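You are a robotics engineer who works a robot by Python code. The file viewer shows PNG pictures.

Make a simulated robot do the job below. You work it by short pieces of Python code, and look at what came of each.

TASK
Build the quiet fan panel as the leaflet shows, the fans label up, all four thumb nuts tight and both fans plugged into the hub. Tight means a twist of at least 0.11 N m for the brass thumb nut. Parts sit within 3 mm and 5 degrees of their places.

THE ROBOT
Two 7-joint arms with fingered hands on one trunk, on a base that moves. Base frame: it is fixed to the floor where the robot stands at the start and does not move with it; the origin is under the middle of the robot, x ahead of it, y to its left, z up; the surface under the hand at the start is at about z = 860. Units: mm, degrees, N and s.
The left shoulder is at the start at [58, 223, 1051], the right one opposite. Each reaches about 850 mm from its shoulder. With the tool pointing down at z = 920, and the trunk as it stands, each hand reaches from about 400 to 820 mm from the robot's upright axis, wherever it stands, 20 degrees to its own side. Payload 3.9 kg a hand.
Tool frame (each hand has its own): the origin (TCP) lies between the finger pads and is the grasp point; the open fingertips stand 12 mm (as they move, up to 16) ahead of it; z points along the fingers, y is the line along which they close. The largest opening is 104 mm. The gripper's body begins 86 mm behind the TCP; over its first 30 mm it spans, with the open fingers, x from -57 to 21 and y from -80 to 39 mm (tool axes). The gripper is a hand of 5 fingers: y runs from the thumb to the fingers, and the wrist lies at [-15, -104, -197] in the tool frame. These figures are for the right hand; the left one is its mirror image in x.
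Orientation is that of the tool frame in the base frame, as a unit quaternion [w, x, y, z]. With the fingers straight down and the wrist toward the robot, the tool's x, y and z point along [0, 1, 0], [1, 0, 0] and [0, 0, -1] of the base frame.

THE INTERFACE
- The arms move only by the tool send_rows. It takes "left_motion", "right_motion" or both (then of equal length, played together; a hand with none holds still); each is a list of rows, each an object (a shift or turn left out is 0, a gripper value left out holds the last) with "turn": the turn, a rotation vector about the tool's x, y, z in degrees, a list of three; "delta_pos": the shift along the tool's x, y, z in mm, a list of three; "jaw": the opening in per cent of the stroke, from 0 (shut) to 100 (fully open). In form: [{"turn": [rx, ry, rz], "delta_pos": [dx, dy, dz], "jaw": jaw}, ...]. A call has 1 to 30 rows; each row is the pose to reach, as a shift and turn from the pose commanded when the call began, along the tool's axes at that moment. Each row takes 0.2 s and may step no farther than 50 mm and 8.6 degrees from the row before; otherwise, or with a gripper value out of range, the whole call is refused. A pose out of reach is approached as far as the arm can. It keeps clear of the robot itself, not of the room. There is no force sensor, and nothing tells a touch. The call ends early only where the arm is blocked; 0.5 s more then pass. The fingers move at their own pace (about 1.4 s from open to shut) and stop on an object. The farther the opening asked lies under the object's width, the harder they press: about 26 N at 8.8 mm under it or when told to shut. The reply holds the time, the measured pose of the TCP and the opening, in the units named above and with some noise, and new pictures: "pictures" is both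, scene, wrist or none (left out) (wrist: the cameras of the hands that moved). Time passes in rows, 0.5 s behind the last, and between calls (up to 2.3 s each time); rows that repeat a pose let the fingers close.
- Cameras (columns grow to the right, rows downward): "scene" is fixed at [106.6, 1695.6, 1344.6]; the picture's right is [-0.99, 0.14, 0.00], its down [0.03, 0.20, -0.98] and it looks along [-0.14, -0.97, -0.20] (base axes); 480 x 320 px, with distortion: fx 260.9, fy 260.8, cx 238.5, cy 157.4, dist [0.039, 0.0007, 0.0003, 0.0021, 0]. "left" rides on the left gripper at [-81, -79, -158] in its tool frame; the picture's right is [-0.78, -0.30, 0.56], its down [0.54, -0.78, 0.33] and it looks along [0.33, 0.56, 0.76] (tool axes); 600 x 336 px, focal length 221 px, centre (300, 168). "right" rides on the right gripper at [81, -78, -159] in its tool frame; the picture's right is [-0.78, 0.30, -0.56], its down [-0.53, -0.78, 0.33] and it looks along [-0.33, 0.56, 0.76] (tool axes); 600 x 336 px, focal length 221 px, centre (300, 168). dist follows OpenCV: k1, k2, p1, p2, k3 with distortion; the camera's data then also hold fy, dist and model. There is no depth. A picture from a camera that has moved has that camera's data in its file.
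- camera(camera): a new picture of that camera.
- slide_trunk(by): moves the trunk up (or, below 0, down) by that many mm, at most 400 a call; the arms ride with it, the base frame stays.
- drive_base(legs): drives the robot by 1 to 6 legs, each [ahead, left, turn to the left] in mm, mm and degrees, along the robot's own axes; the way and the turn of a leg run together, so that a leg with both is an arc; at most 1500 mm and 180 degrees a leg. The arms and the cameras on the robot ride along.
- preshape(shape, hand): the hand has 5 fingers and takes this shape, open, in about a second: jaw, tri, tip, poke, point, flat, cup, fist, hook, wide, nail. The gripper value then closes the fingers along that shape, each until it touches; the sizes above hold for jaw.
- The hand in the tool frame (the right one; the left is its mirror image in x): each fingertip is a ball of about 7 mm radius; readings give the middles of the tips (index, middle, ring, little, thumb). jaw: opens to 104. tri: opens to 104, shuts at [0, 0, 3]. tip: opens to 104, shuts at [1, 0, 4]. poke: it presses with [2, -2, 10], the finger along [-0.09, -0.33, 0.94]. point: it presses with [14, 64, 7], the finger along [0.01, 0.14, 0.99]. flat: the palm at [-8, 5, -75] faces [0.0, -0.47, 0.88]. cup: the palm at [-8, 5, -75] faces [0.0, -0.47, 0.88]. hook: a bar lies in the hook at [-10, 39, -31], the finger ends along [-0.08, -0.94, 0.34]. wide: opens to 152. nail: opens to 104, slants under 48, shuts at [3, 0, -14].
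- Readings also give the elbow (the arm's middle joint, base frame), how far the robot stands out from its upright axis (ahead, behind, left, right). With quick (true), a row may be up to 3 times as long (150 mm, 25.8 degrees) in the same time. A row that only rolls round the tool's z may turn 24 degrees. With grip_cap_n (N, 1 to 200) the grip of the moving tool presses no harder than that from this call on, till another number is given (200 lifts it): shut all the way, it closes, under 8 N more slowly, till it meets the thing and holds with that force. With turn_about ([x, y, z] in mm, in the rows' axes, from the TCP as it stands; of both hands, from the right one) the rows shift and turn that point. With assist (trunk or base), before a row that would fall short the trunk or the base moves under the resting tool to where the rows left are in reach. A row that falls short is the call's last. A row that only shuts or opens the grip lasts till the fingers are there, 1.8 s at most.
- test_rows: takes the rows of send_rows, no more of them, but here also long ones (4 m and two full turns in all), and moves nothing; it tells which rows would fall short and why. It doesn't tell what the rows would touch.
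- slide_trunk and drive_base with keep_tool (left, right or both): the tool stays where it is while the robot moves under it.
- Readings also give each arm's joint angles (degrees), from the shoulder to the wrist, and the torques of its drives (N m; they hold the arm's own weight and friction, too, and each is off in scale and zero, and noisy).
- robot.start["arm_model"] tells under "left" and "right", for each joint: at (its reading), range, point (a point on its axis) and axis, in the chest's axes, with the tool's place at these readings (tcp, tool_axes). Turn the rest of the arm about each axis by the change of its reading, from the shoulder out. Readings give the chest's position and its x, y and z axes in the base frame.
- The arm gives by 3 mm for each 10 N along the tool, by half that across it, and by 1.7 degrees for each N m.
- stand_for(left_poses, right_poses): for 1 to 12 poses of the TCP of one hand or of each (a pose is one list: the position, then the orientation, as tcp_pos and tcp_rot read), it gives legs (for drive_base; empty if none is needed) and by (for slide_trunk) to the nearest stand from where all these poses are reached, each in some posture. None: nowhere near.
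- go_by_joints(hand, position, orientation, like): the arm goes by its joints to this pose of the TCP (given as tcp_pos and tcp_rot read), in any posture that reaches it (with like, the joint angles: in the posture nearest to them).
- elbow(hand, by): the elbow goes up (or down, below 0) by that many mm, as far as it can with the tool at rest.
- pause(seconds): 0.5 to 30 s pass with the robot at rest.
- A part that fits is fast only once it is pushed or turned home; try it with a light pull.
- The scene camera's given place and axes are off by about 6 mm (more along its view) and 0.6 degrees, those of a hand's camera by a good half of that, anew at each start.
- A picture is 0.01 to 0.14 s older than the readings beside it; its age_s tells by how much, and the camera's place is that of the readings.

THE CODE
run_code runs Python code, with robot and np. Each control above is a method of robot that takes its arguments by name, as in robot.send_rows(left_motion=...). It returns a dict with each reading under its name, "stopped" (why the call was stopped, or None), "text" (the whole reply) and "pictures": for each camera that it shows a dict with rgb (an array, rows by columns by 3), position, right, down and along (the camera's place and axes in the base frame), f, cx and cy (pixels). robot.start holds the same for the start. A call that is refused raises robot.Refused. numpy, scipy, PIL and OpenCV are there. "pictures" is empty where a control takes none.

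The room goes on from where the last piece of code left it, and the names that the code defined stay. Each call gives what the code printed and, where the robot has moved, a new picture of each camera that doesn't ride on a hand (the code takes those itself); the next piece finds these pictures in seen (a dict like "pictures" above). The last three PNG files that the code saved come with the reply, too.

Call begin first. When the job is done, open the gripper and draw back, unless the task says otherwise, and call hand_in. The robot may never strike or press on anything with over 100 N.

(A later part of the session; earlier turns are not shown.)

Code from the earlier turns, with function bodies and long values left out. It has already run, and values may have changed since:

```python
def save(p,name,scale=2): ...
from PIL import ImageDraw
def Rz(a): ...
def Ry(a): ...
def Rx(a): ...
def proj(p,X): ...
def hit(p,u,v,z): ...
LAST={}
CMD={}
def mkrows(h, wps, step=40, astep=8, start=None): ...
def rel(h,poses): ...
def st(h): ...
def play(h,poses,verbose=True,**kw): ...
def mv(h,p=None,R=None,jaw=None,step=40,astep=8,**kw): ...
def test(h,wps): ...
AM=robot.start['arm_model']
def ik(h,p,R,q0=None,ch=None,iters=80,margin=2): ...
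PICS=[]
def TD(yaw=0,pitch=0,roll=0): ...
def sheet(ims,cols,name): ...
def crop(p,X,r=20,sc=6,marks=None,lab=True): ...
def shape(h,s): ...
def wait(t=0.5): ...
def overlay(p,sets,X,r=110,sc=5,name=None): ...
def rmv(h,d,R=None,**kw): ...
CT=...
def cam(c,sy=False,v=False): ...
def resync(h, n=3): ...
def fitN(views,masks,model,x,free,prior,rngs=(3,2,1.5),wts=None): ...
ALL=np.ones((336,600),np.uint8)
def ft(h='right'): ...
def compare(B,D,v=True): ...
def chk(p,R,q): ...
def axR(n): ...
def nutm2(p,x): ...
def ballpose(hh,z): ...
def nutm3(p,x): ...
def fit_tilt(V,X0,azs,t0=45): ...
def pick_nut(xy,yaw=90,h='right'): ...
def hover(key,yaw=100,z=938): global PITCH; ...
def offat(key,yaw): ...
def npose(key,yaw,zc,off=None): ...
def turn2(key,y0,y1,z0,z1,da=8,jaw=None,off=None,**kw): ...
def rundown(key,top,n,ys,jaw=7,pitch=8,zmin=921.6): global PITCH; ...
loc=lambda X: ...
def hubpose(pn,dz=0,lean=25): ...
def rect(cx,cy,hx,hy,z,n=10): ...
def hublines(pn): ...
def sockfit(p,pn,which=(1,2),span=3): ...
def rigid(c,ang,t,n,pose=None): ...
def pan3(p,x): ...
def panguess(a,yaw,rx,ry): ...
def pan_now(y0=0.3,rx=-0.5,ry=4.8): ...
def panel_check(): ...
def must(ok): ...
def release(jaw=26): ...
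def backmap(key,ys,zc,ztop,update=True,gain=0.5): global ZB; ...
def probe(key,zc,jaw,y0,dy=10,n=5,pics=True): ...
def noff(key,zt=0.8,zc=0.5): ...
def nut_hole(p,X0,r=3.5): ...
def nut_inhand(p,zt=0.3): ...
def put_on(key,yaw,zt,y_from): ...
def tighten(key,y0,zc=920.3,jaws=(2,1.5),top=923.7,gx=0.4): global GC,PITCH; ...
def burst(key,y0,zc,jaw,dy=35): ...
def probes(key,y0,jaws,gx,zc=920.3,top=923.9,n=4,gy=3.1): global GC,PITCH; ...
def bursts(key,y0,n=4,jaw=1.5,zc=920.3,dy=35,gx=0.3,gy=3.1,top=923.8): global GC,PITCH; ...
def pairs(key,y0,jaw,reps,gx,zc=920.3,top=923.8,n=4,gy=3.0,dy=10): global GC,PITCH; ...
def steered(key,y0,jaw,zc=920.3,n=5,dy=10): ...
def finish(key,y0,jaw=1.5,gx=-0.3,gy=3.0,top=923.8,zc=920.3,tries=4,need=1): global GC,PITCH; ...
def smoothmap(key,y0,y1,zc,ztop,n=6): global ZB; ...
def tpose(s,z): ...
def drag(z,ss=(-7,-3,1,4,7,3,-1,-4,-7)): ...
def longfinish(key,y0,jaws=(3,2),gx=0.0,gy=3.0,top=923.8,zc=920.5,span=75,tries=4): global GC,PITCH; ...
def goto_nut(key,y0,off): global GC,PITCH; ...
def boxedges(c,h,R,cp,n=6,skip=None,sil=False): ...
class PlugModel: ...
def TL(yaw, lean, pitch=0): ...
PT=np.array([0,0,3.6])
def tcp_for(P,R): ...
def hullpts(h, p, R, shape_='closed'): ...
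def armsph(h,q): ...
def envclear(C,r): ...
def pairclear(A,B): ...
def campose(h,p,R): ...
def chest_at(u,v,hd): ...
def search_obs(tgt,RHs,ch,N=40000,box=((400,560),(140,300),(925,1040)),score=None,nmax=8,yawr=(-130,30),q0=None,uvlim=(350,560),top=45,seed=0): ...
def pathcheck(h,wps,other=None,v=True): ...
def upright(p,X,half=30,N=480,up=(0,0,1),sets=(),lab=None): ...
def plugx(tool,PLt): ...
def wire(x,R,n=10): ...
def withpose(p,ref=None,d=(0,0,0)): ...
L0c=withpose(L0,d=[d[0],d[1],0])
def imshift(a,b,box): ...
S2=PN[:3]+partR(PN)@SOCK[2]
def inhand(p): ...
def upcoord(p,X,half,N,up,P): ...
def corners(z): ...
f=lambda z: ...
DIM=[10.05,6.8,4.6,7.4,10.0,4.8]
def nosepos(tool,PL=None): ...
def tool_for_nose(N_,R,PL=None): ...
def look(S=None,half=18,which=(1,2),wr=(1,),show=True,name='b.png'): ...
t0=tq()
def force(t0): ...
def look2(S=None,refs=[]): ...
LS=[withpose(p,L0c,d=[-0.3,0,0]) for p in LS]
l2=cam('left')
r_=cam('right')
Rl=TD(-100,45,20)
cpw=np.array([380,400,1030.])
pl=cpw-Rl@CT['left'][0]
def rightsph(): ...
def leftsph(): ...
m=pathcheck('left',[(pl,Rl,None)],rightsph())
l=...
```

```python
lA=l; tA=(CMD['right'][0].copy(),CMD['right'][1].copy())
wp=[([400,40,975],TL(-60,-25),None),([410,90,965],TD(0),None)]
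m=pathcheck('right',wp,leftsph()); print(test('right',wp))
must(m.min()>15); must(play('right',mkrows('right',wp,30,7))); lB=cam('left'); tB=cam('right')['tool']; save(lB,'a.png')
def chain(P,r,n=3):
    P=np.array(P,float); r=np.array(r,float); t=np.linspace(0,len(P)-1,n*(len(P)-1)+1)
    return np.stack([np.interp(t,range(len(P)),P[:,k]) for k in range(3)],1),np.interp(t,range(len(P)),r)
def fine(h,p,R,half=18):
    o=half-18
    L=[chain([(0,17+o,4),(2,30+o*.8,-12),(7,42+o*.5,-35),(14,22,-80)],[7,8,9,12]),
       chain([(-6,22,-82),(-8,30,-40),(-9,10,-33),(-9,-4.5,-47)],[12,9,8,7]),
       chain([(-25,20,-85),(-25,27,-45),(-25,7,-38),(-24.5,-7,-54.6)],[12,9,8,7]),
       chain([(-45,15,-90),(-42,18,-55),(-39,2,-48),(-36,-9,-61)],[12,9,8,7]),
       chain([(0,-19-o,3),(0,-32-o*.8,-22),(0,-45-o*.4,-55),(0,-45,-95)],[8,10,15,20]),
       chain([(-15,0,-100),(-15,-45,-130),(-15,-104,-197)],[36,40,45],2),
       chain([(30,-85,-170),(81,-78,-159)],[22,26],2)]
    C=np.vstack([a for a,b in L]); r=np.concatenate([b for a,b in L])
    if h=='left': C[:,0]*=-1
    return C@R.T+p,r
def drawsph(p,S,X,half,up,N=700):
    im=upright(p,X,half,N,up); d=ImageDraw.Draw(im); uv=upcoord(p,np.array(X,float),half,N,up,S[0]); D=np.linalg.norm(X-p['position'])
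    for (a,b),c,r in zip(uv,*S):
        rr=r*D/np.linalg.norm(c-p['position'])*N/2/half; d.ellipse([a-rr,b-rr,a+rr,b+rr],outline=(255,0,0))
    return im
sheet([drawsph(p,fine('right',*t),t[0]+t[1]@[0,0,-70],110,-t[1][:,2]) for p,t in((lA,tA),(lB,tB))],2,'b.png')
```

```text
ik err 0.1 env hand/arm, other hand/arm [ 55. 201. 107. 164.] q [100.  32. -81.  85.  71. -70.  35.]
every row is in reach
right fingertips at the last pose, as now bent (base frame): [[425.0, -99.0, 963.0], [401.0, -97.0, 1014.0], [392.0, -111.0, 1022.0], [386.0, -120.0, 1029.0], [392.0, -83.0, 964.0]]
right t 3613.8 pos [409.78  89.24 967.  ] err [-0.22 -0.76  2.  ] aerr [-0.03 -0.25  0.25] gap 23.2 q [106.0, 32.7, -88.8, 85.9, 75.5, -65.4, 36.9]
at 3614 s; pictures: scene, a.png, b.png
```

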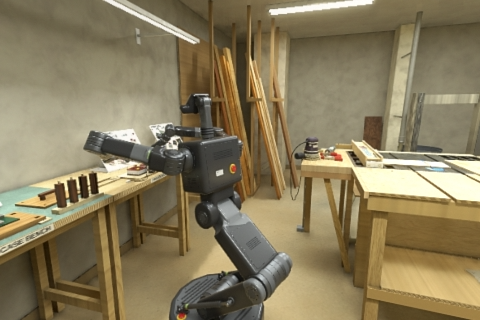

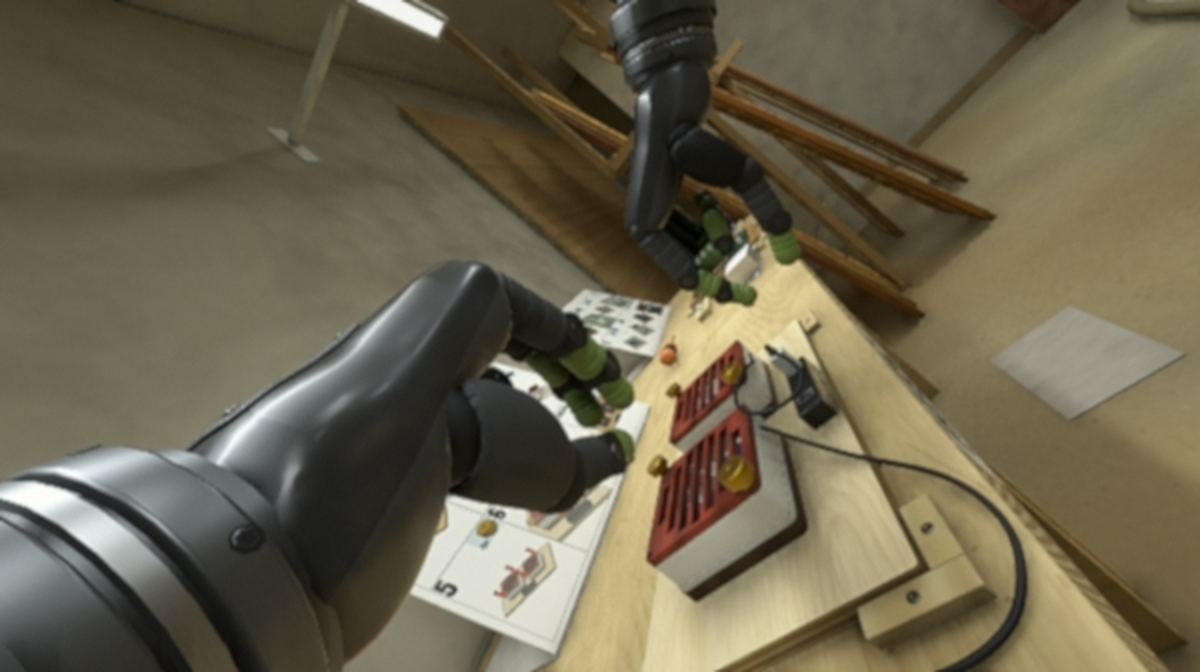

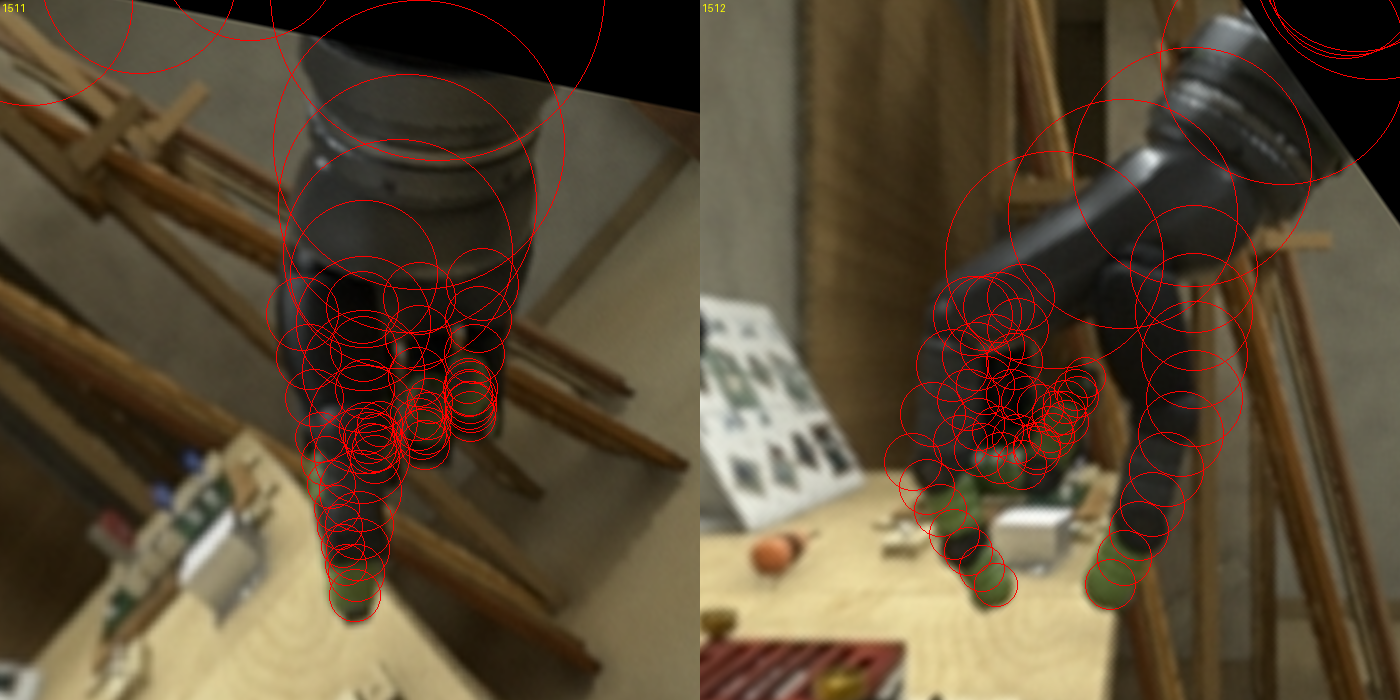

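```python
def fine(h,p,R,half=18):
    o=half-18
    L=[chain([(0,17+o,4),(2,28+o*.8,-11),(7,37+o*.5,-34),(13,26,-74)],[7,7.5,9,12]),
       chain([(-6,24,-76),(-8,27,-40),(-9,10,-31),(-9,-4.5,-47)],[12,9,8,7]),
       chain([(-25,22,-80),(-25,25,-45),(-25,7,-38),(-24.5,-7,-54.6)],[12,9,8,7]),
       chain([(-45,15,-90),(-42,18,-55),(-39,2,-48),(-36,-9,-61)],[12,9,8,7]),
       chain([(0,-19-o,3),(0,-30-o*.8,-22),(0,-37-o*.4,-55),(3,-32,-95)],[8,9.5,13,16]),
       chain([(-15,-5,-95),(-15,-50,-125),(-15,-104,-197)],[34,38,45],2),
       chain([(30,-85,-170),(81,-78,-159)],[22,26],2)]
    C=np.vstack([a for a,b in L]); r=np.concatenate([b for a,b in L])
    if h=='left': C[:,0]*=-1
    return C@R.T+p,r
def giver(lean,ax=3.5):
    Rg=Rz(90).T@TL(0,lean); return np.array([ax,0,1.5])-Rg@PT,Rg
def taker(s,al,ax=-2.5):
    n=np.array([1.,0,0]); y=np.array([0,0,s*1.]); w=np.cross(y,n); a=np.radians(al)
    Rt=np.c_[-n*np.cos(a)+w*np.sin(a),y,n*np.sin(a)+w*np.cos(a)]; return np.array([ax,0,0])-Rt@PT,Rt
for lean in(0,15):
  for s in(1,-1):
    for al in(45,55,65,75):
        G=fine('left',*giver(lean),13); out=[]
        for half in(12,16):
            T=fine('right',*taker(s,al),half); D=np.linalg.norm(G[0][:,None]-T[0][None],axis=2)-G[1][:,None]-T[1][None]
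            out.append(D.min()); out.append(D[3:].min() if 0 else D[50:,50:].min())
        print(lean,s,al,np.round(out,1))
```

```text
0 1 45 [ 2.3 89.3  3.7 89.3]
0 1 55 [ 2.3 90.7  3.7 90.7]
0 1 65 [ 2.4 91.7  3.8 91.7]
0 1 75 [ 2.4 92.3  3.8 92.3]
0 -1 45 [ 1.2 37.1  2.5 37.1]
0 -1 55 [ 2.5 37.5  3.4 37.5]
0 -1 65 [ 2.6 43.   3.5 43. ]
0 -1 75 [ 2.7 52.7  3.6 52.7]
15 1 45 [ 2.4 99.1  4.6 99.1]
15 1 55 [  2.4 102.3   4.6 102.3]
15 1 65 [  2.4 104.8   4.6 104.8]
15 1 75 [  2.5 106.6   4.7 106.6]
15 -1 45 [ 2.6 69.   4.3 69. ]
15 -1 55 [ 2.7 75.9  4.4 75.9]
15 -1 65 [ 2.8 84.9  4.5 84.9]
15 -1 75 [ 2.9 95.5  4.6 95.5]
at 3614 s; pictures: none, as the robot has not moved
```

```python
qR=np.array(LAST['right_joint angles'],float); qL=np.array(LAST['left_joint angles'],float)
RG=np.array(AM['right']['range'])
def marg(q): return np.minimum(q-RG[:,0],RG[:,1]-q).min()
print('left pick',[ (np.round(q),round(e,1)) for q,e in [ik('left',np.array([485,293,872.]),TL(3,l),qL,iters=150) for l in(0,15)]])
qLp=ik('left',np.array([485,293,872.]),TL(3,15),qL,iters=150)[0]
out=[]
for s in(1,-1):
 for psi in(-30,0,30,60):
  for pit in(0,25,50):
   for rol in(-40,0,40):
    Rpl=Rz(psi)@Ry(pit)@Rx(rol); c=np.array([440,210,1000.])
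    pg,Rg=giver(15); pt,Rt=taker(s,58)
    q1,e1=ik('left',c+Rpl@pg,Rpl@Rg,qLp,iters=60); 
    if e1>2: continue
    q2,e2=ik('right',c+Rpl@pt,Rpl@Rt,qR,iters=60)
    if e2>2: continue
    H1=fine('left',c+Rpl@pg,Rpl@Rg); H2=fine('right',c+Rpl@pt,Rpl@Rt); A1=armsph('left',q1); A2=armsph('right',q2)
    env=min(envclear(*H1),envclear(*H2),envclear(*A1),envclear(*A2)); pc=min(pairclear(A1,A2),pairclear(A1,H2),pairclear(H1,A2))
    out.append((min(marg(q1),marg(q2)),s,psi,pit,rol,env,pc,q1,q2))
out.sort(key=lambda o:-o[0])
for o in out[:25]: print(np.round(o[:7]),np.round(o[7]),np.round(o[8]))
```

```text
left pick [(array([ 93.,  24., -86.,  85.,  49., -88.,  84.]), np.float64(0.0)), (array([ 86.,  32., -78.,  93.,  45., -79.,  90.]), np.float64(0.1))]
[ 42.   1.  30.   0.   0.  -3. 153.] [ 97.  22. -69.  69.  91. -71.  11.] [  83.   22. -101.   54.   50.   73.   47.]
[ 36.   1.  30.  50.   0.   3. 153.] [ 83.  17. -51.  42. 121. -79.   1.] [ 75.  26. -53.  72. 123. -47. -34.]
[ 36.   1.   0.   0. -40.  -3. 153.] [ 79.  27. -54.  64. 128. -60. -52.] [ 78.  38. -78.  91.  21.  19.  22.]
[ 34.   1.   0.  25. -40. -24. 153.] [ 76.  21. -47.  53. 130. -69. -37.] [ 79.  35. -66.  90. 115. -25. -55.]
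[ 31.   1.  30.  25.   0.  49. 153.] [ 90.  21. -60.  56. 108. -74.   4.] [ 58.  18. -33.  70. 133. -50. -66.]
[ 31.   1.   0.  50. -40. -20. 153.] [ 72.  17. -41.  46. 133. -72. -21.] [ 88.  28. -67.  77. 110. -47. -31.]
[ 29.   1.   0.   0.   0.  59. 153.] [100.  10. -66.  41. 106. -86. -32.] [ 38.  11. -27.  85. -22.  29.  57.]
[ 29.   1.  30.  50. -40.  -7. 153.] [ 100.   41. -110.   88.   64.   22.   87.] [ 93.   8. -59.  32. 127. -86. -72.]
[28. -1. 30.  0.  0. 61. 77.] [ 97.  22. -69.  69.  91. -71.  11.] [ 125.   16. -119.  106.   51.  -52.  -85.]
[ 28.   1.  30.   0. -40.  59. 153.] [ 105.   43. -102.   97.   81.   -5.   26.] [  68.   13.  -35.   52.  136.  -77. -113.]
[ 27.   1.  30.  25. -40.  29. 153.] [ 112.   40. -120.   92.   70.   17.   66.] [ 80.  16. -50.  51. 133. -75. -89.]
[23. -1.  0.  0.  0. 61. 49.] [100.  10. -66.  41. 106. -86. -32.] [ 121.   -0. -114.   91.   61.  -79.  -70.]
[  8.  -1.  60.  50. -40.  68.  77.] [ 57.  36. -56. 110.  -6. -37. 123.] [ 92.  24. -76. 103.  43. -80. 164.]
[  5.  -1.  60.   0. -40.  47.  77.] [ 87.  37. -79. 112.  15. -55.  84.] [ 45.  18. -38. 109.  19. -48. 167.]
[  5.  -1.  30.  25. -40.  29.  77.] [ 112.   40. -120.   92.   70.   17.   66.] [ 53.  -3. -43. 105. -16. -96. 167.]
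[  4.  -1.  60.  25. -40.  61.  77.] [ 74.  40. -69. 112.   6. -45. 104.] [ 68.  26. -56. 109.  28. -67. 168.]
[ 3. -1. 60.  0.  0. 59. 77.] [ 98.  25. -72.  84.  69. -74.  54.] [ 52.  -2. -17. 102.  35. -93. 169.]
[ 3. -1. 60. 25.  0. 58. 77.] [ 88.  33. -65.  86.  81. -57.  54.] [  67.   -1.  -28.   94.   29. -110.  169.]
[  3.  -1.  30.   0. -40.  57.  77.] [ 105.   43. -102.   97.   81.   -5.   26.] [ 31. -15. -30. 107. -33. -62. 169.]
at 3614 s; pictures: none, as the robot has not moved
```

```python
wp=[([480,330,1040],TD(-60,30,10),None),([470,380,1020],TD(-10,10,0),None)]
m=pathcheck('left',wp,rightsph()); must(m.min()>15); must(play('left',mkrows('left',wp,30,7))); shape('left','tip')
must(mv('right',[490,50,965],TD(0),jaw=20,verbose=False)); resync('right',2); a=cam('right',v=True)
must(mv('right',[490,130,965],TD(-25),verbose=False)); b=cam('right',v=True)
l=cam('left')
save(a,'a.png'); save(b,'b.png'); save(l,'c.png')
```

```text
ik err 0.1 env hand/arm, other hand/arm [ 49.  48.  90. 171.] q [113.  44. -89. 106.  59. -83.  73.]
left t 3617.5 pos [ 469.53  379.93 1020.6 ] err [-0.47 -0.07  0.6 ] aerr [-0.09 -0.04  0.23] gap 3.9 q [136.3, 39.7, -120.8, 106.9, 69.8, -65.6, 82.3]
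tip 95.0 [[-0.4, 56.2, 3.1], [9.0, -4.6, -45.3], [25.2, -7.6, -56.1], [35.9, -8.1, -61.2], [-0.8, -59.0, 2.2]]
resync [-0.22  1.19  1.84] [ 0.06 -0.31 -0.06]
pic 1514 tool [489.08  51.06 966.7 ] -cmd [-0.7  -0.12 -0.13] [-0.03  0.   -0.02]
pic 1515 tool [489.49 131.66 964.8 ] -cmd [-0.51  1.66 -0.2 ] [0.13 0.13 0.17]
at 3627 s; pictures: scene, a.png, b.png, c.png
```

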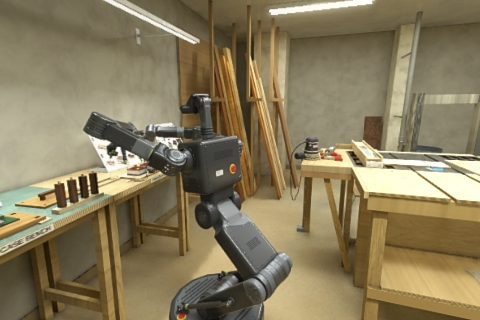

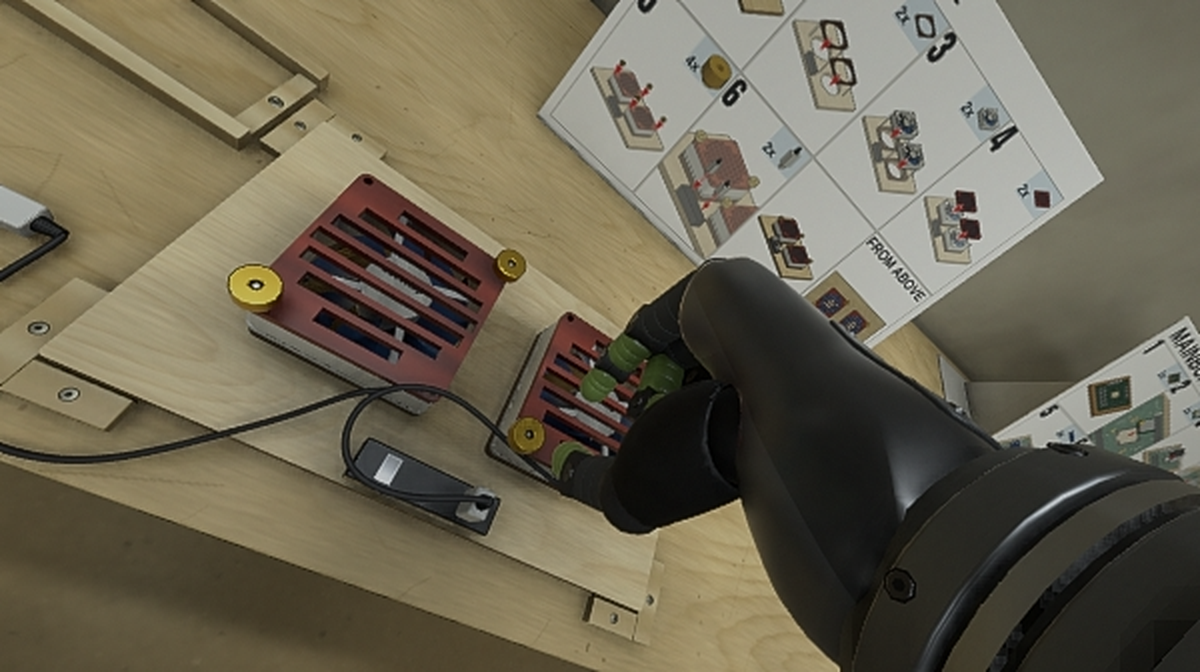

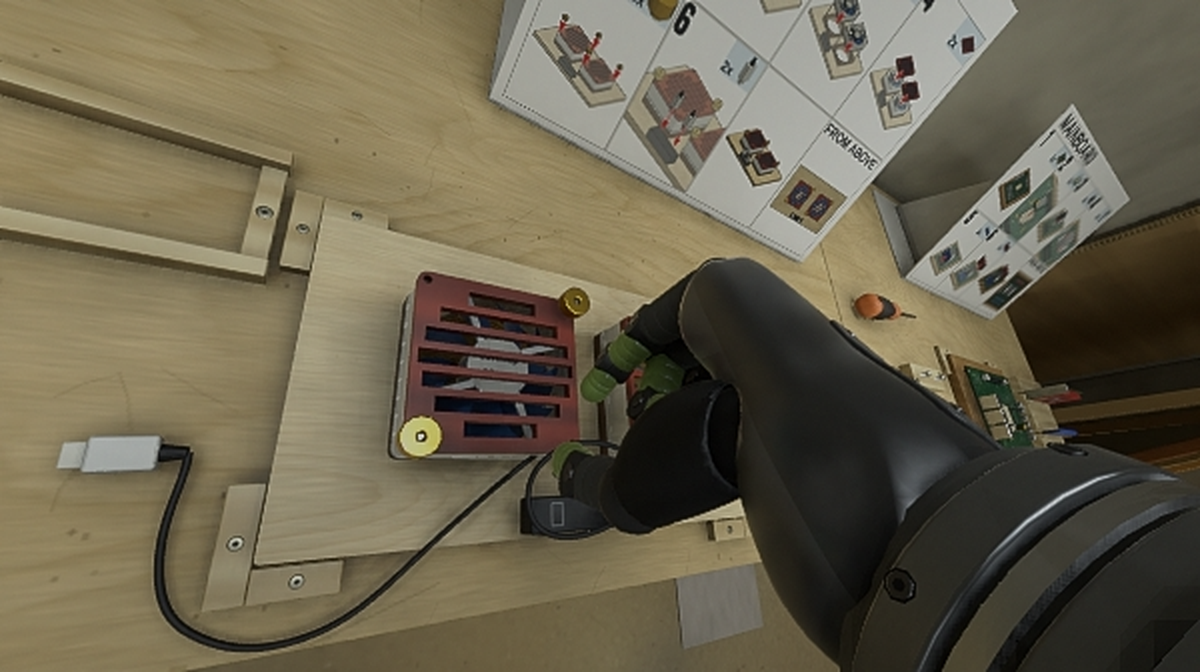

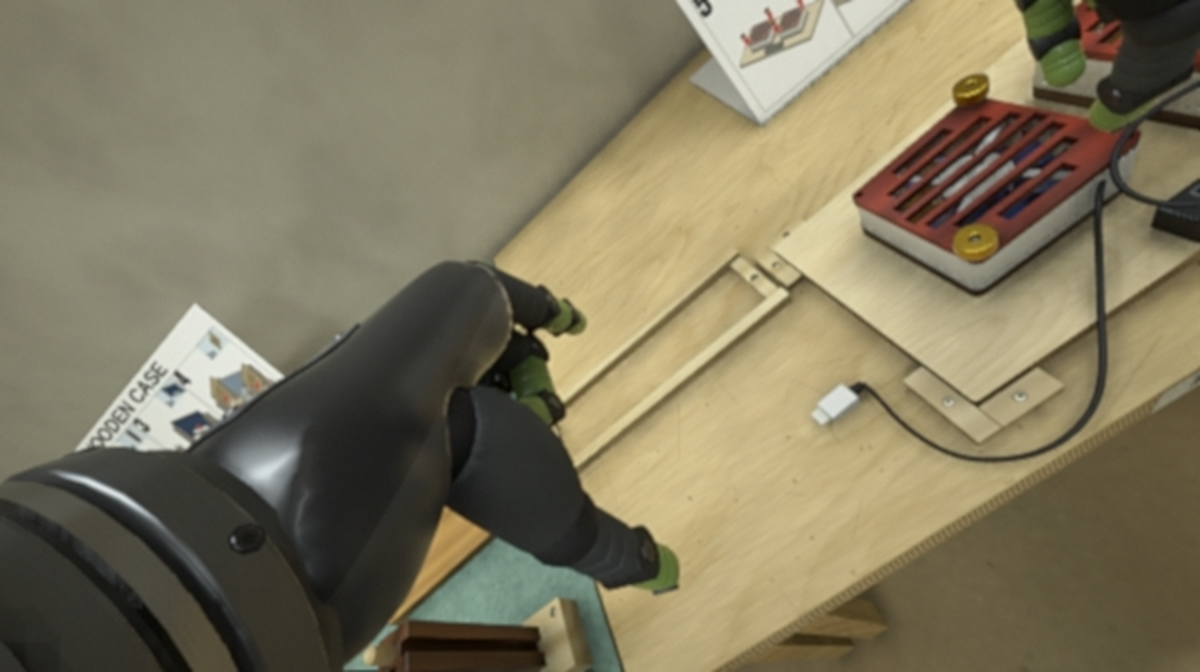

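```python
def polyd(uv,P):
    P=np.array(P,float); A=P[:-1];B=P[1:]; t=np.clip(((uv[:,None]-A)*(B-A)).sum(2)/((B-A)**2).sum(1),0,1); return np.linalg.norm(uv[:,None]-(A+t[...,None]*(B-A)),axis=2).min(1)
c1=np.array([(483,499),(455,498),(420,499),(385,493),(360,478),(347,455),(347,432),(358,408),(380,393),(410,387),(440,392),(470,408),(495,428),(520,450)])/2
c2=np.array([(490,454),(484,470),(487,500),(487,540),(478,578),(455,602),(425,611),(398,603),(385,580),(383,545),(392,515),(410,487),(430,457),(455,425),(478,392),(492,357)])/2
c3=np.array([(903,205),(950,196),(1000,187),(1060,185),(1115,195),(1150,220),(1160,255),(1145,300),(1105,345),(1050,382),(990,400),(940,401),(900,385),(878,352),(870,300),(875,268)])/2
zs=np.arange(880,940,0.5); CB=[]
for u,v in c1:
    X=np.array([hit(PICS[1514],u,v,z) for z in zs]); e=polyd(proj(PICS[1510],X),c2)**2+polyd(proj(withpose(PICS[1509],L0c),X),c3)**2*0.3
    k=e.argmin(); CB.append(X[k]); print(np.round(X[k],1),round(e[k]**.5,1))
CB=np.array(CB); ex=hit(PICS[1510],492/2,357/2,897); print(ex,np.cumsum(np.linalg.norm(np.diff(np.vstack([CB,ex]),axis=0),axis=1)).round())
```

```text
[452.5  64.2 916. ] 2.7
[448.   76.1 915. ] 0.9
[442.3  89.2 911. ] 0.8
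[439.3 103.2 908. ] 1.4
[441.2 115.1 904. ] 1.0
[447.5 124.7 902.5] 1.7
[455.6 130.1 904.5] 2.8
[465.7 132.  908.5] 3.5
[475.1 127.9 911.5] 2.1
[483.5 118.3 913. ] 1.7
[487.6 105.5 915. ] 0.7
[488.   89.1 914.5] 0.4
[485.6  72.8 913. ] 0.2
[482.4  55.2 911. ] 0.0
[483.46  -9.11 897.  ] [ 13.  28.  42.  55.  67.  76.  88.  98. 111. 125. 141. 158. 176. 241.]
at 3627 s; pictures: none, as the robot has not moved
```

```python
wp=[([487,86,945],TD(0),22),([487,86,909],TD(0),None),([480,75,955],TD(0),None),([445,20,975],TD(10),None),([425,-35,945],TD(20),None),([425,-60,905],TD(25),None)]
print(test('right',wp))
must(mv('right',*wp[0])); a=cam('right',v=True); save(a,'a.png')
overlay(a,[(CB,(255,0,0)),(np.array([[487,86,z] for z in range(900,945,5)]),(255,255,0))],np.array([487,86,915.]),r=70,sc=6,name='b.png')
```

```text
every row is in reach
right fingertips at the last pose, as now bent (base frame): [[377.0, -235.0, 901.0], [355.0, -244.0, 952.0], [352.0, -260.0, 960.0], [351.0, -271.0, 967.0], [340.0, -235.0, 902.0]]
right t 3631.0 pos [488.16  84.42 945.1 ] err [ 1.16 -1.58  0.1 ] aerr [-0.12 -0.19 -0.07] gap 24.6 q [103.4, 19.8, -89.9, 61.1, 79.3, -60.1, 24.5]
pic 1517 tool [486.34  85.88 945.78] -cmd [-0.66 -0.12  0.78] [-0.05 -0.2  -0.09]
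at 3632 s; pictures: scene, a.png, b.png
```

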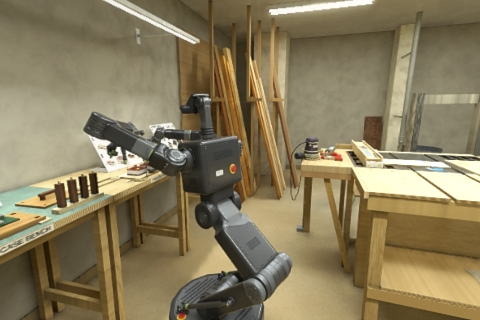

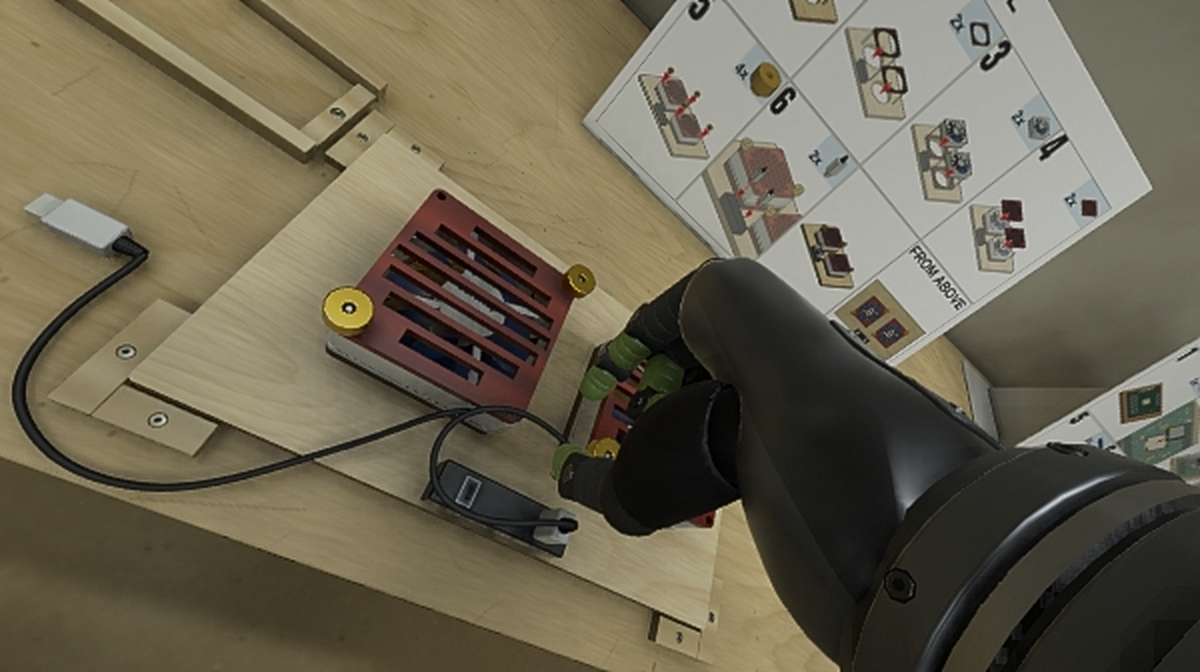

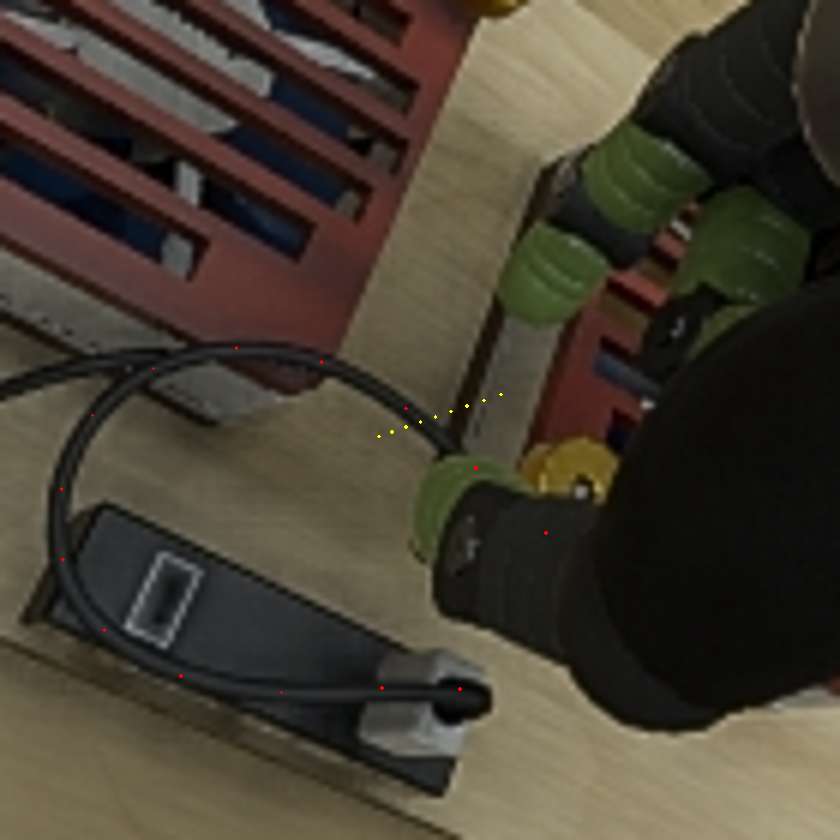

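```python
must(mv('right',[487,86,910],TD(0),step=12)); a=cam('right')
must(mv('right',jaw=0,grip_cap_n=4)); wait(1.0); b=cam('right'); print(ft())
must(mv('right',[484,80,945],TD(0),step=10)); c=cam('right'); print(ft())
sheet([crop(p,p['tool'][0],r=60,sc=4) for p in (a,b,c)],3,'b.png'); save(c,'a.png')
```

```text
right t 3635.0 pos [487.03  87.09 910.1 ] err [0.03 1.09 0.1 ] aerr [-0.11  0.47 -0.16] gap 24.6 q [100.2, 19.9, -90.6, 61.7, 77.0, -58.0, 25.8]
right t 3637.8 pos [487.03  87.09 910.6 ] err [0.03 1.09 0.6 ] aerr [-0.11  0.47 -0.16] gap 0.0 q [100.2, 19.9, -90.6, 61.7, 77.0, -58.0, 25.9]
[  3.8   1.5   3.9  -9.2  -3.6 -54.4  -0.3  -5.6   4.5]
right t 3641.5 pos [483.77  77.73 946.4 ] err [-0.23 -2.27  1.4 ] aerr [-0.23  0.28 -0.16] gap 0.0 q [102.8, 20.6, -88.5, 61.4, 78.7, -61.4, 23.9]
[  3.8   1.5   3.9  -9.2  -3.6 -54.4  -1.2  -6.1   4.4]
at 3643 s; pictures: scene, b.png, a.png
```

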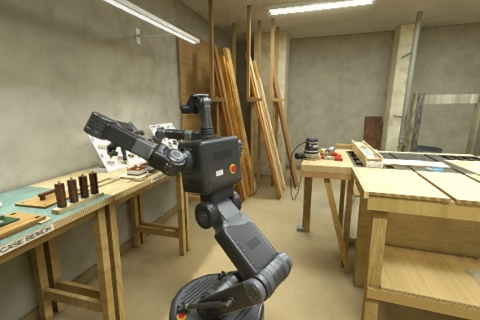

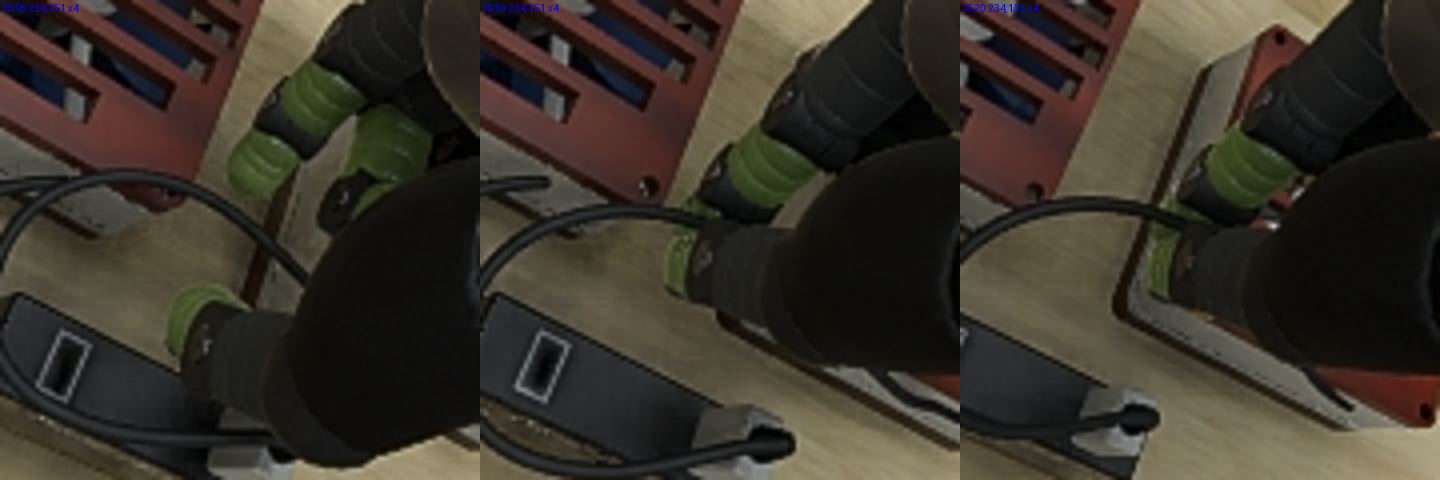

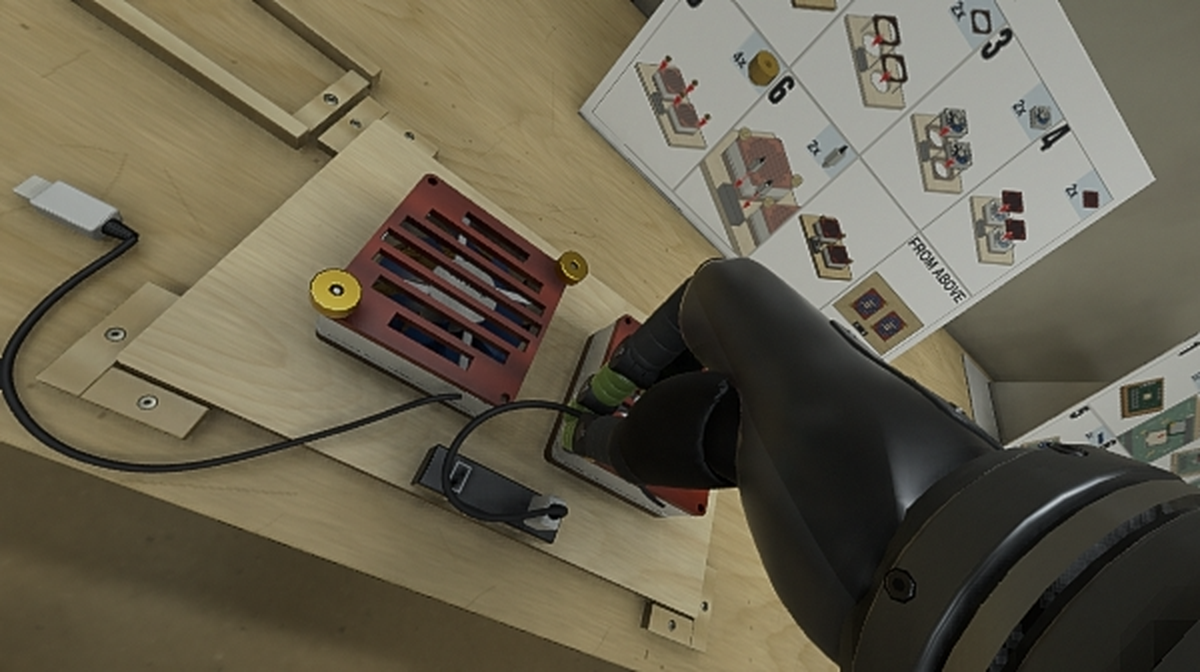

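```python
must(mv('right',[470,45,963],TD(3),step=12)); a=cam('right')
must(mv('right',[440,5,962],TD(10),step=12)); b=cam('right')
must(mv('right',[425,-35,938],TD(18),step=12)); c=cam('right')
sheet([crop(p,np.array([451,50,917.]),r=110,sc=2) for p in (a,b,c)],3,'b.png'); save(c,'a.png')
```

```text
right t 3645.7 pos [469.97  44.16 963.7 ] err [-0.03 -0.84  0.7 ] aerr [0.06 0.1  0.24] gap 0.0 q [103.3, 25.1, -87.0, 61.8, 83.1, -61.8, 15.3]
right t 3648.0 pos [439.89   2.43 963.9 ] err [-0.11 -2.57  1.9 ] aerr [-0.15  0.21  0.14] gap 0.0 q [101.4, 32.4, -83.4, 64.9, 87.9, -62.9, 2.5]
right t 3650.4 pos [424.03 -35.74 939.  ] err [-0.97 -0.74  1.  ] aerr [ 0.01 -0.26  0.03] gap 0.0 q [99.0, 36.3, -82.1, 61.6, 95.7, -62.3, -14.6]
at 3651 s; pictures: scene, b.png, a.png
```

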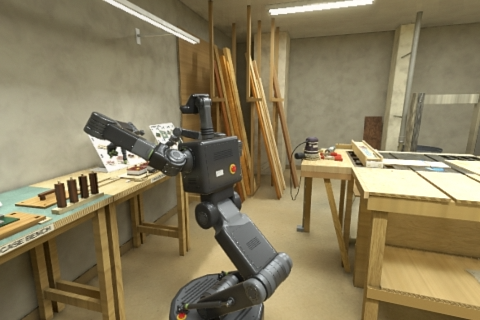

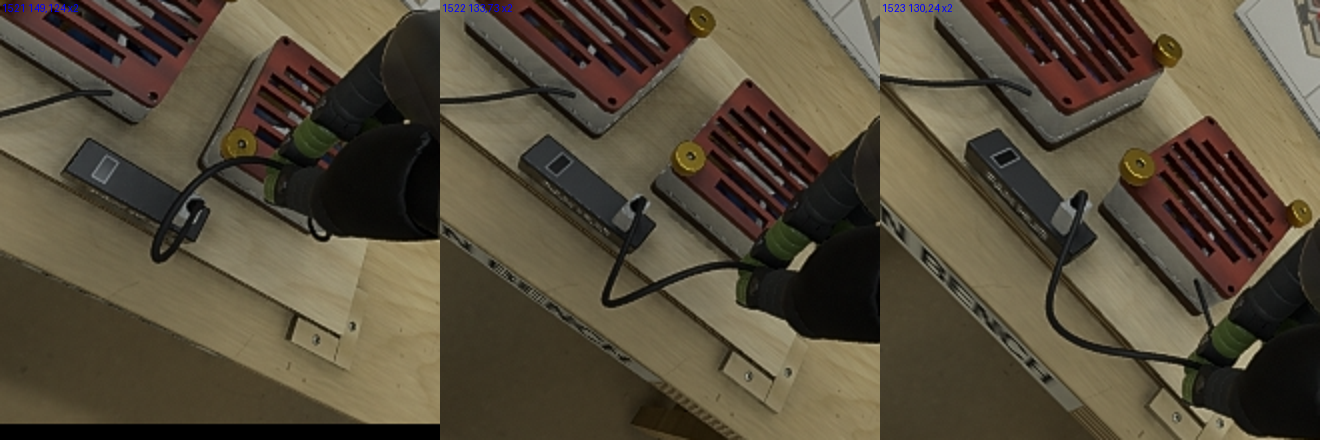

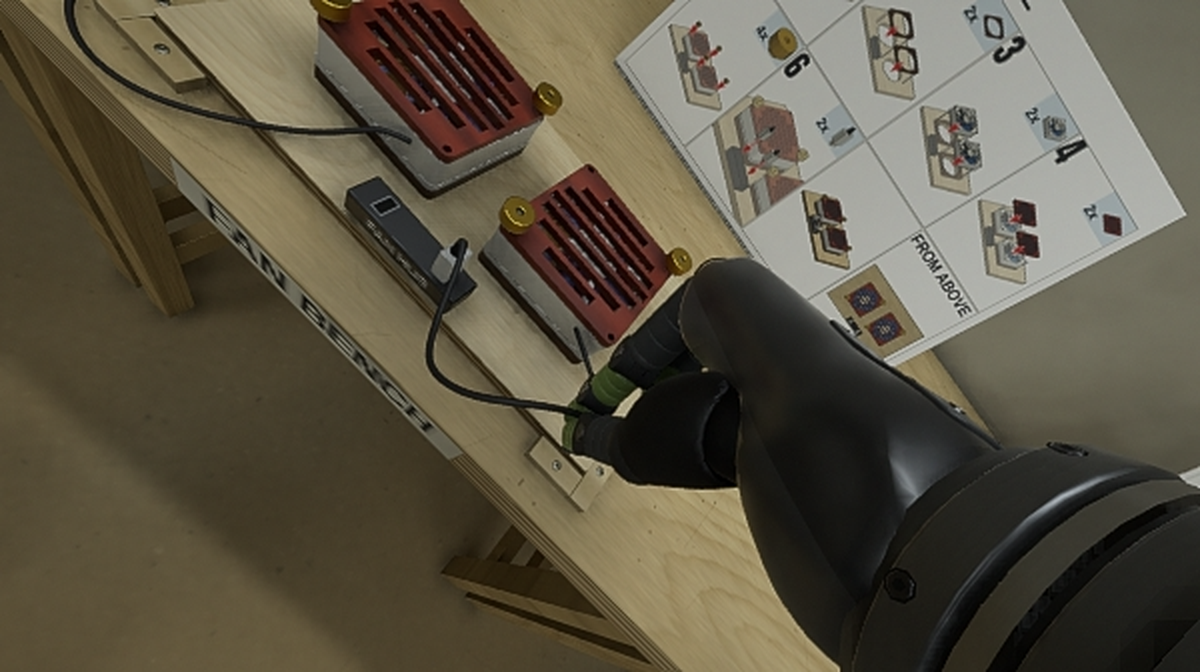

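```python
must(mv('right',[428,-52,898],TD(20),step=12)); a=cam('right')
must(mv('right',jaw=40)); wait(0.5); b=cam('right')
must(mv('right',[428,-52,965],TD(20),step=15)); c=cam('right')
sheet([crop(p,np.array([440,0,900.]),r=110,sc=2) for p in (a,b,c)],3,'b.png'); save(c,'a.png')
```

```text
right t 3654.5 pos [428.92 -51.89 897.8 ] err [ 0.92  0.11 -0.2 ] aerr [0.34 0.23 0.22] gap 0.0 q [94.2, 35.2, -80.3, 56.1, 97.4, -60.7, -23.1]
right t 3656.7 pos [428.65 -51.8  898.1 ] err [0.65 0.2  0.1 ] aerr [0.19 0.17 0.22] gap 41.8 q [94.3, 35.3, -80.3, 56.2, 97.3, -60.7, -23.0]
right t 3660.0 pos [426.77 -52.01 965.9 ] err [-1.23 -0.01  0.9 ] aerr [0.19 0.17 0.22] gap 41.9 q [100.9, 34.1, -80.0, 53.9, 98.9, -67.0, -22.2]
at 3661 s; pictures: scene, b.png, a.png
```

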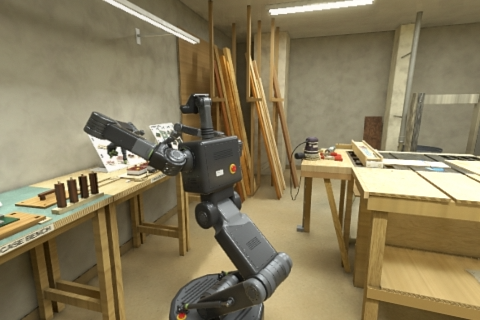

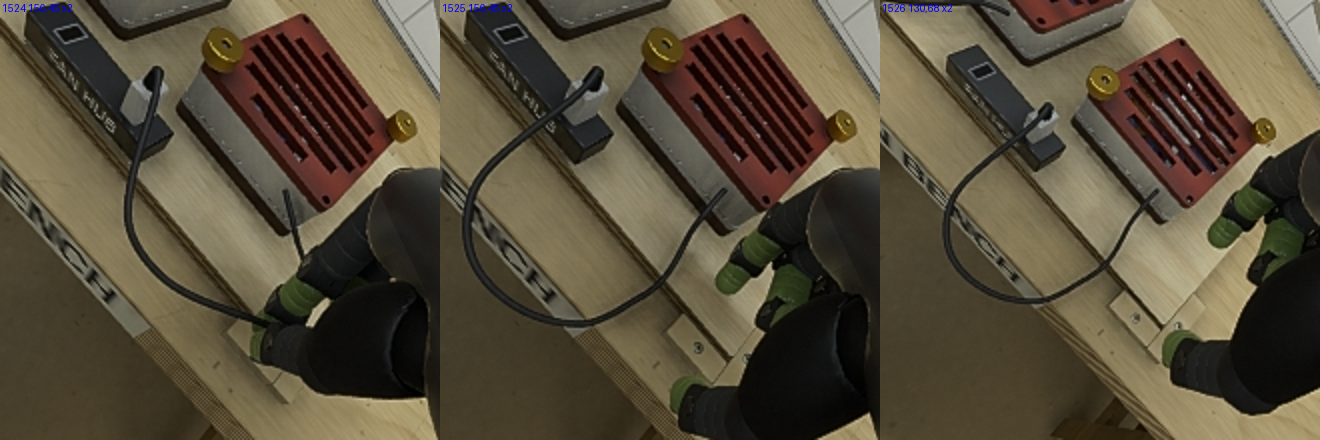

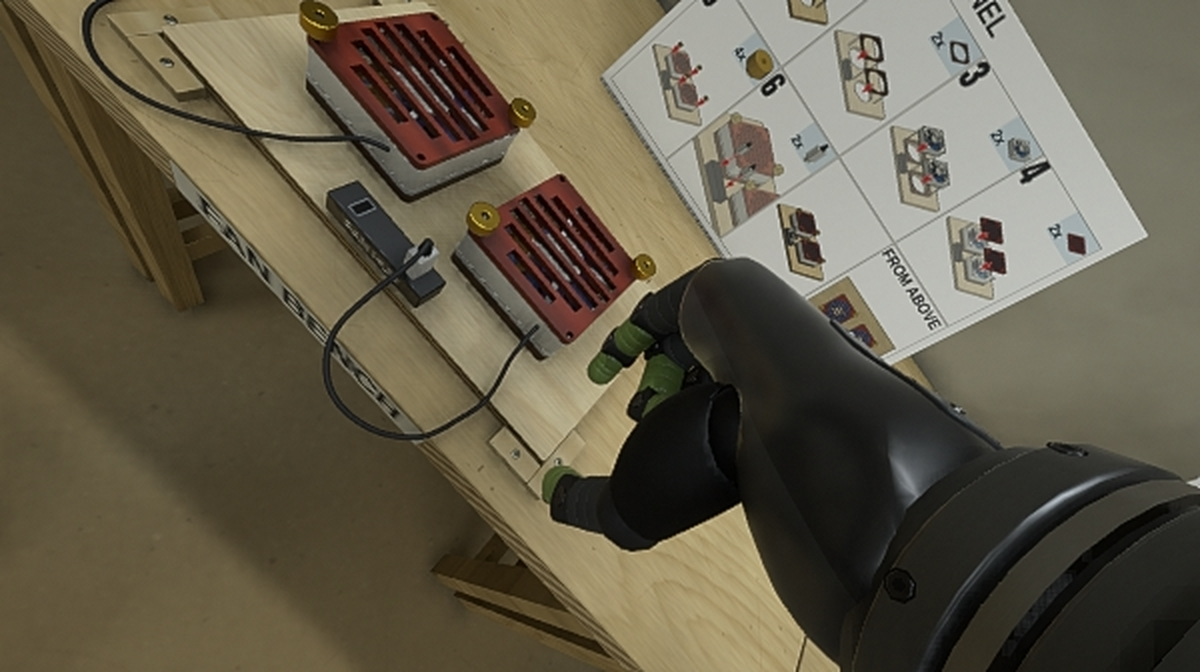

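```python
AL=50; Rpl=Rz(25)@Ry(28); cH=np.array([440,215,1000.])
pg,Rg=giver(15); pt,Rt=taker(1,AL)
GL=(cH+Rpl@pg,Rpl@Rg); TK=(cH+Rpl@pt,Rpl@Rt); print(GL,TK)
def test2(wl,wr):
    A=mkrows('left',wl,60,12); B=mkrows('right',wr,60,12); n=max(len(A),len(B)); A=A+[A[-1]]*(n-len(A)); B=B+[B[-1]]*(n-len(B)); print(n)
    return robot.test_rows(left_motion=rel('left',A),right_motion=rel('right',B))['text']
PRE=(TK[0]-TK[1][:,2]*70,TK[1])
wr=[([420,60,1010],TD(30,35),20),(*PRE,None),(TK[0]-TK[1][:,2]*30,TK[1],None),(TK[0]-TK[1][:,2]*15,TK[1],None),(*TK,None)]
print(test2([(*GL,12)],wr))
pathcheck('left',[(*GL,12)]); pathcheck('right',wr)
```

```text
(array([ 445.66,  217.64, 1002.31]), array([[ 0.66,  0.42, -0.62],
       [ 0.31, -0.91, -0.29],
       [-0.68, -0.  , -0.73]])) (array([ 436.77,  210.94, 1002.47]), array([[-0.84,  0.43,  0.34],
       [ 0.45,  0.2 ,  0.87],
       [ 0.3 ,  0.88, -0.36]]))
11
every row is in reach
left fingertips at the last pose, as now bent (base frame): [[494.0, -50.0, 1001.0], [534.0, 12.0, 1031.0], [552.0, 15.0, 1027.0], [564.0, 16.0, 1023.0], [494.0, 68.0, 1003.0]]
right fingertips at the last pose, as now bent (base frame): [[499.0, 9.0, 1025.0], [456.0, -31.0, 1013.0], [457.0, -49.0, 1009.0], [458.0, -61.0, 1006.0], [472.0, 8.0, 976.0]]
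ik err 0.0 env hand/arm, other hand/arm [ 69.  49. 999. 999.] q [ 91.  18. -60.  47. 114. -79.  -4.]
ik err 0.0 env hand/arm, other hand/arm [ 56.  68. 999. 999.] q [ 54.   6. -14.  68. 110. -62. -53.]
at 3663 s; pictures: scene
```

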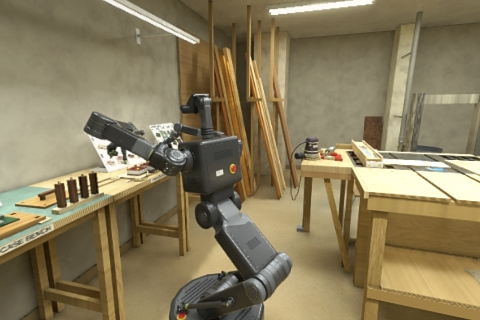

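```python
must(mv('right',[460,40,985],TD(10),jaw=20,verbose=False))
R1=Rz(93); x=np.array([485,293,864.3,0,0,0]+DIM,float)
M=PlugModel(R1,x,skipb=lambda sg:sg[2]==-1,skipn=lambda sg:sg[2]==-1)
for i in (1515,1517,1520):
    xi=fitN([PICS[i]],[ALL],M,x,[0,1,5],[5,5,8],rngs=(5,3,2,1.5)); print(xi[:6],fitN.med)
x1=xi.copy()
must(mv('left',[500,320,935],TD(3),jaw=28)); resync('left',4); a=cam('left',v=True)
must(mv('left',[495,315,915],TL(-25,5),verbose=False)); b=cam('left',v=True)
must(mv('left',[490,305,900],TL(3,15),verbose=False)); c=cam('left',v=True)
xs=[]
for p in (a,b,c):
    xi=fitN([p],[ALL],M,x1,[0,1,5],[3,3,4],rngs=(4,2.5,1.5)); xs.append(xi); print(xi[:6],fitN.med)
sheet([overlay(p,[(M(p,xi)[0],(255,0,0))],x[:3],r=30,sc=8) for p,xi in zip((a,b,c),xs)],3,'b.png'); save(c,'a.png')
```

```text
[485.52 292.74 864.3    0.     0.    -0.89] 0.23536627463724233
[484.31 292.51 864.3    0.     0.    -0.44] 0.19919550738428
[484.65 292.43 864.3    0.     0.    -1.18] 0.2508005920043684
left t 3669.3 pos [502.49 319.17 935.1 ] err [ 2.49 -0.83  0.1 ] aerr [-0.1   0.06  0.24] gap 28.8 q [123.5, 23.1, -121.2, 85.6, 77.8, -68.0, 88.5]
resync [-0.29 -1.   -0.04] [-0.04  0.15  0.21]
pic 1527 tool [497.68 317.97 934.81] -cmd [-2.03 -1.03 -0.15] [ 0.06  0.06 -0.04]
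pic 1528 tool [495.   316.22 915.85] -cmd [-0.    1.22  0.85] [-0.29 -0.21 -0.07]
pic 1529 tool [488.87 303.33 900.47] -cmd [-1.13 -1.67  0.47] [ 0.21 -0.12  0.26]
[482.32 290.36 864.3    0.     0.    -0.04] 0.12174144510224733
[484.89 292.38 864.3    0.     0.     0.36] 0.1111397192394942
[483.31 290.48 864.3    0.     0.     2.07] 0.17896703235642453
at 3675 s; pictures: scene, b.png, a.png
```

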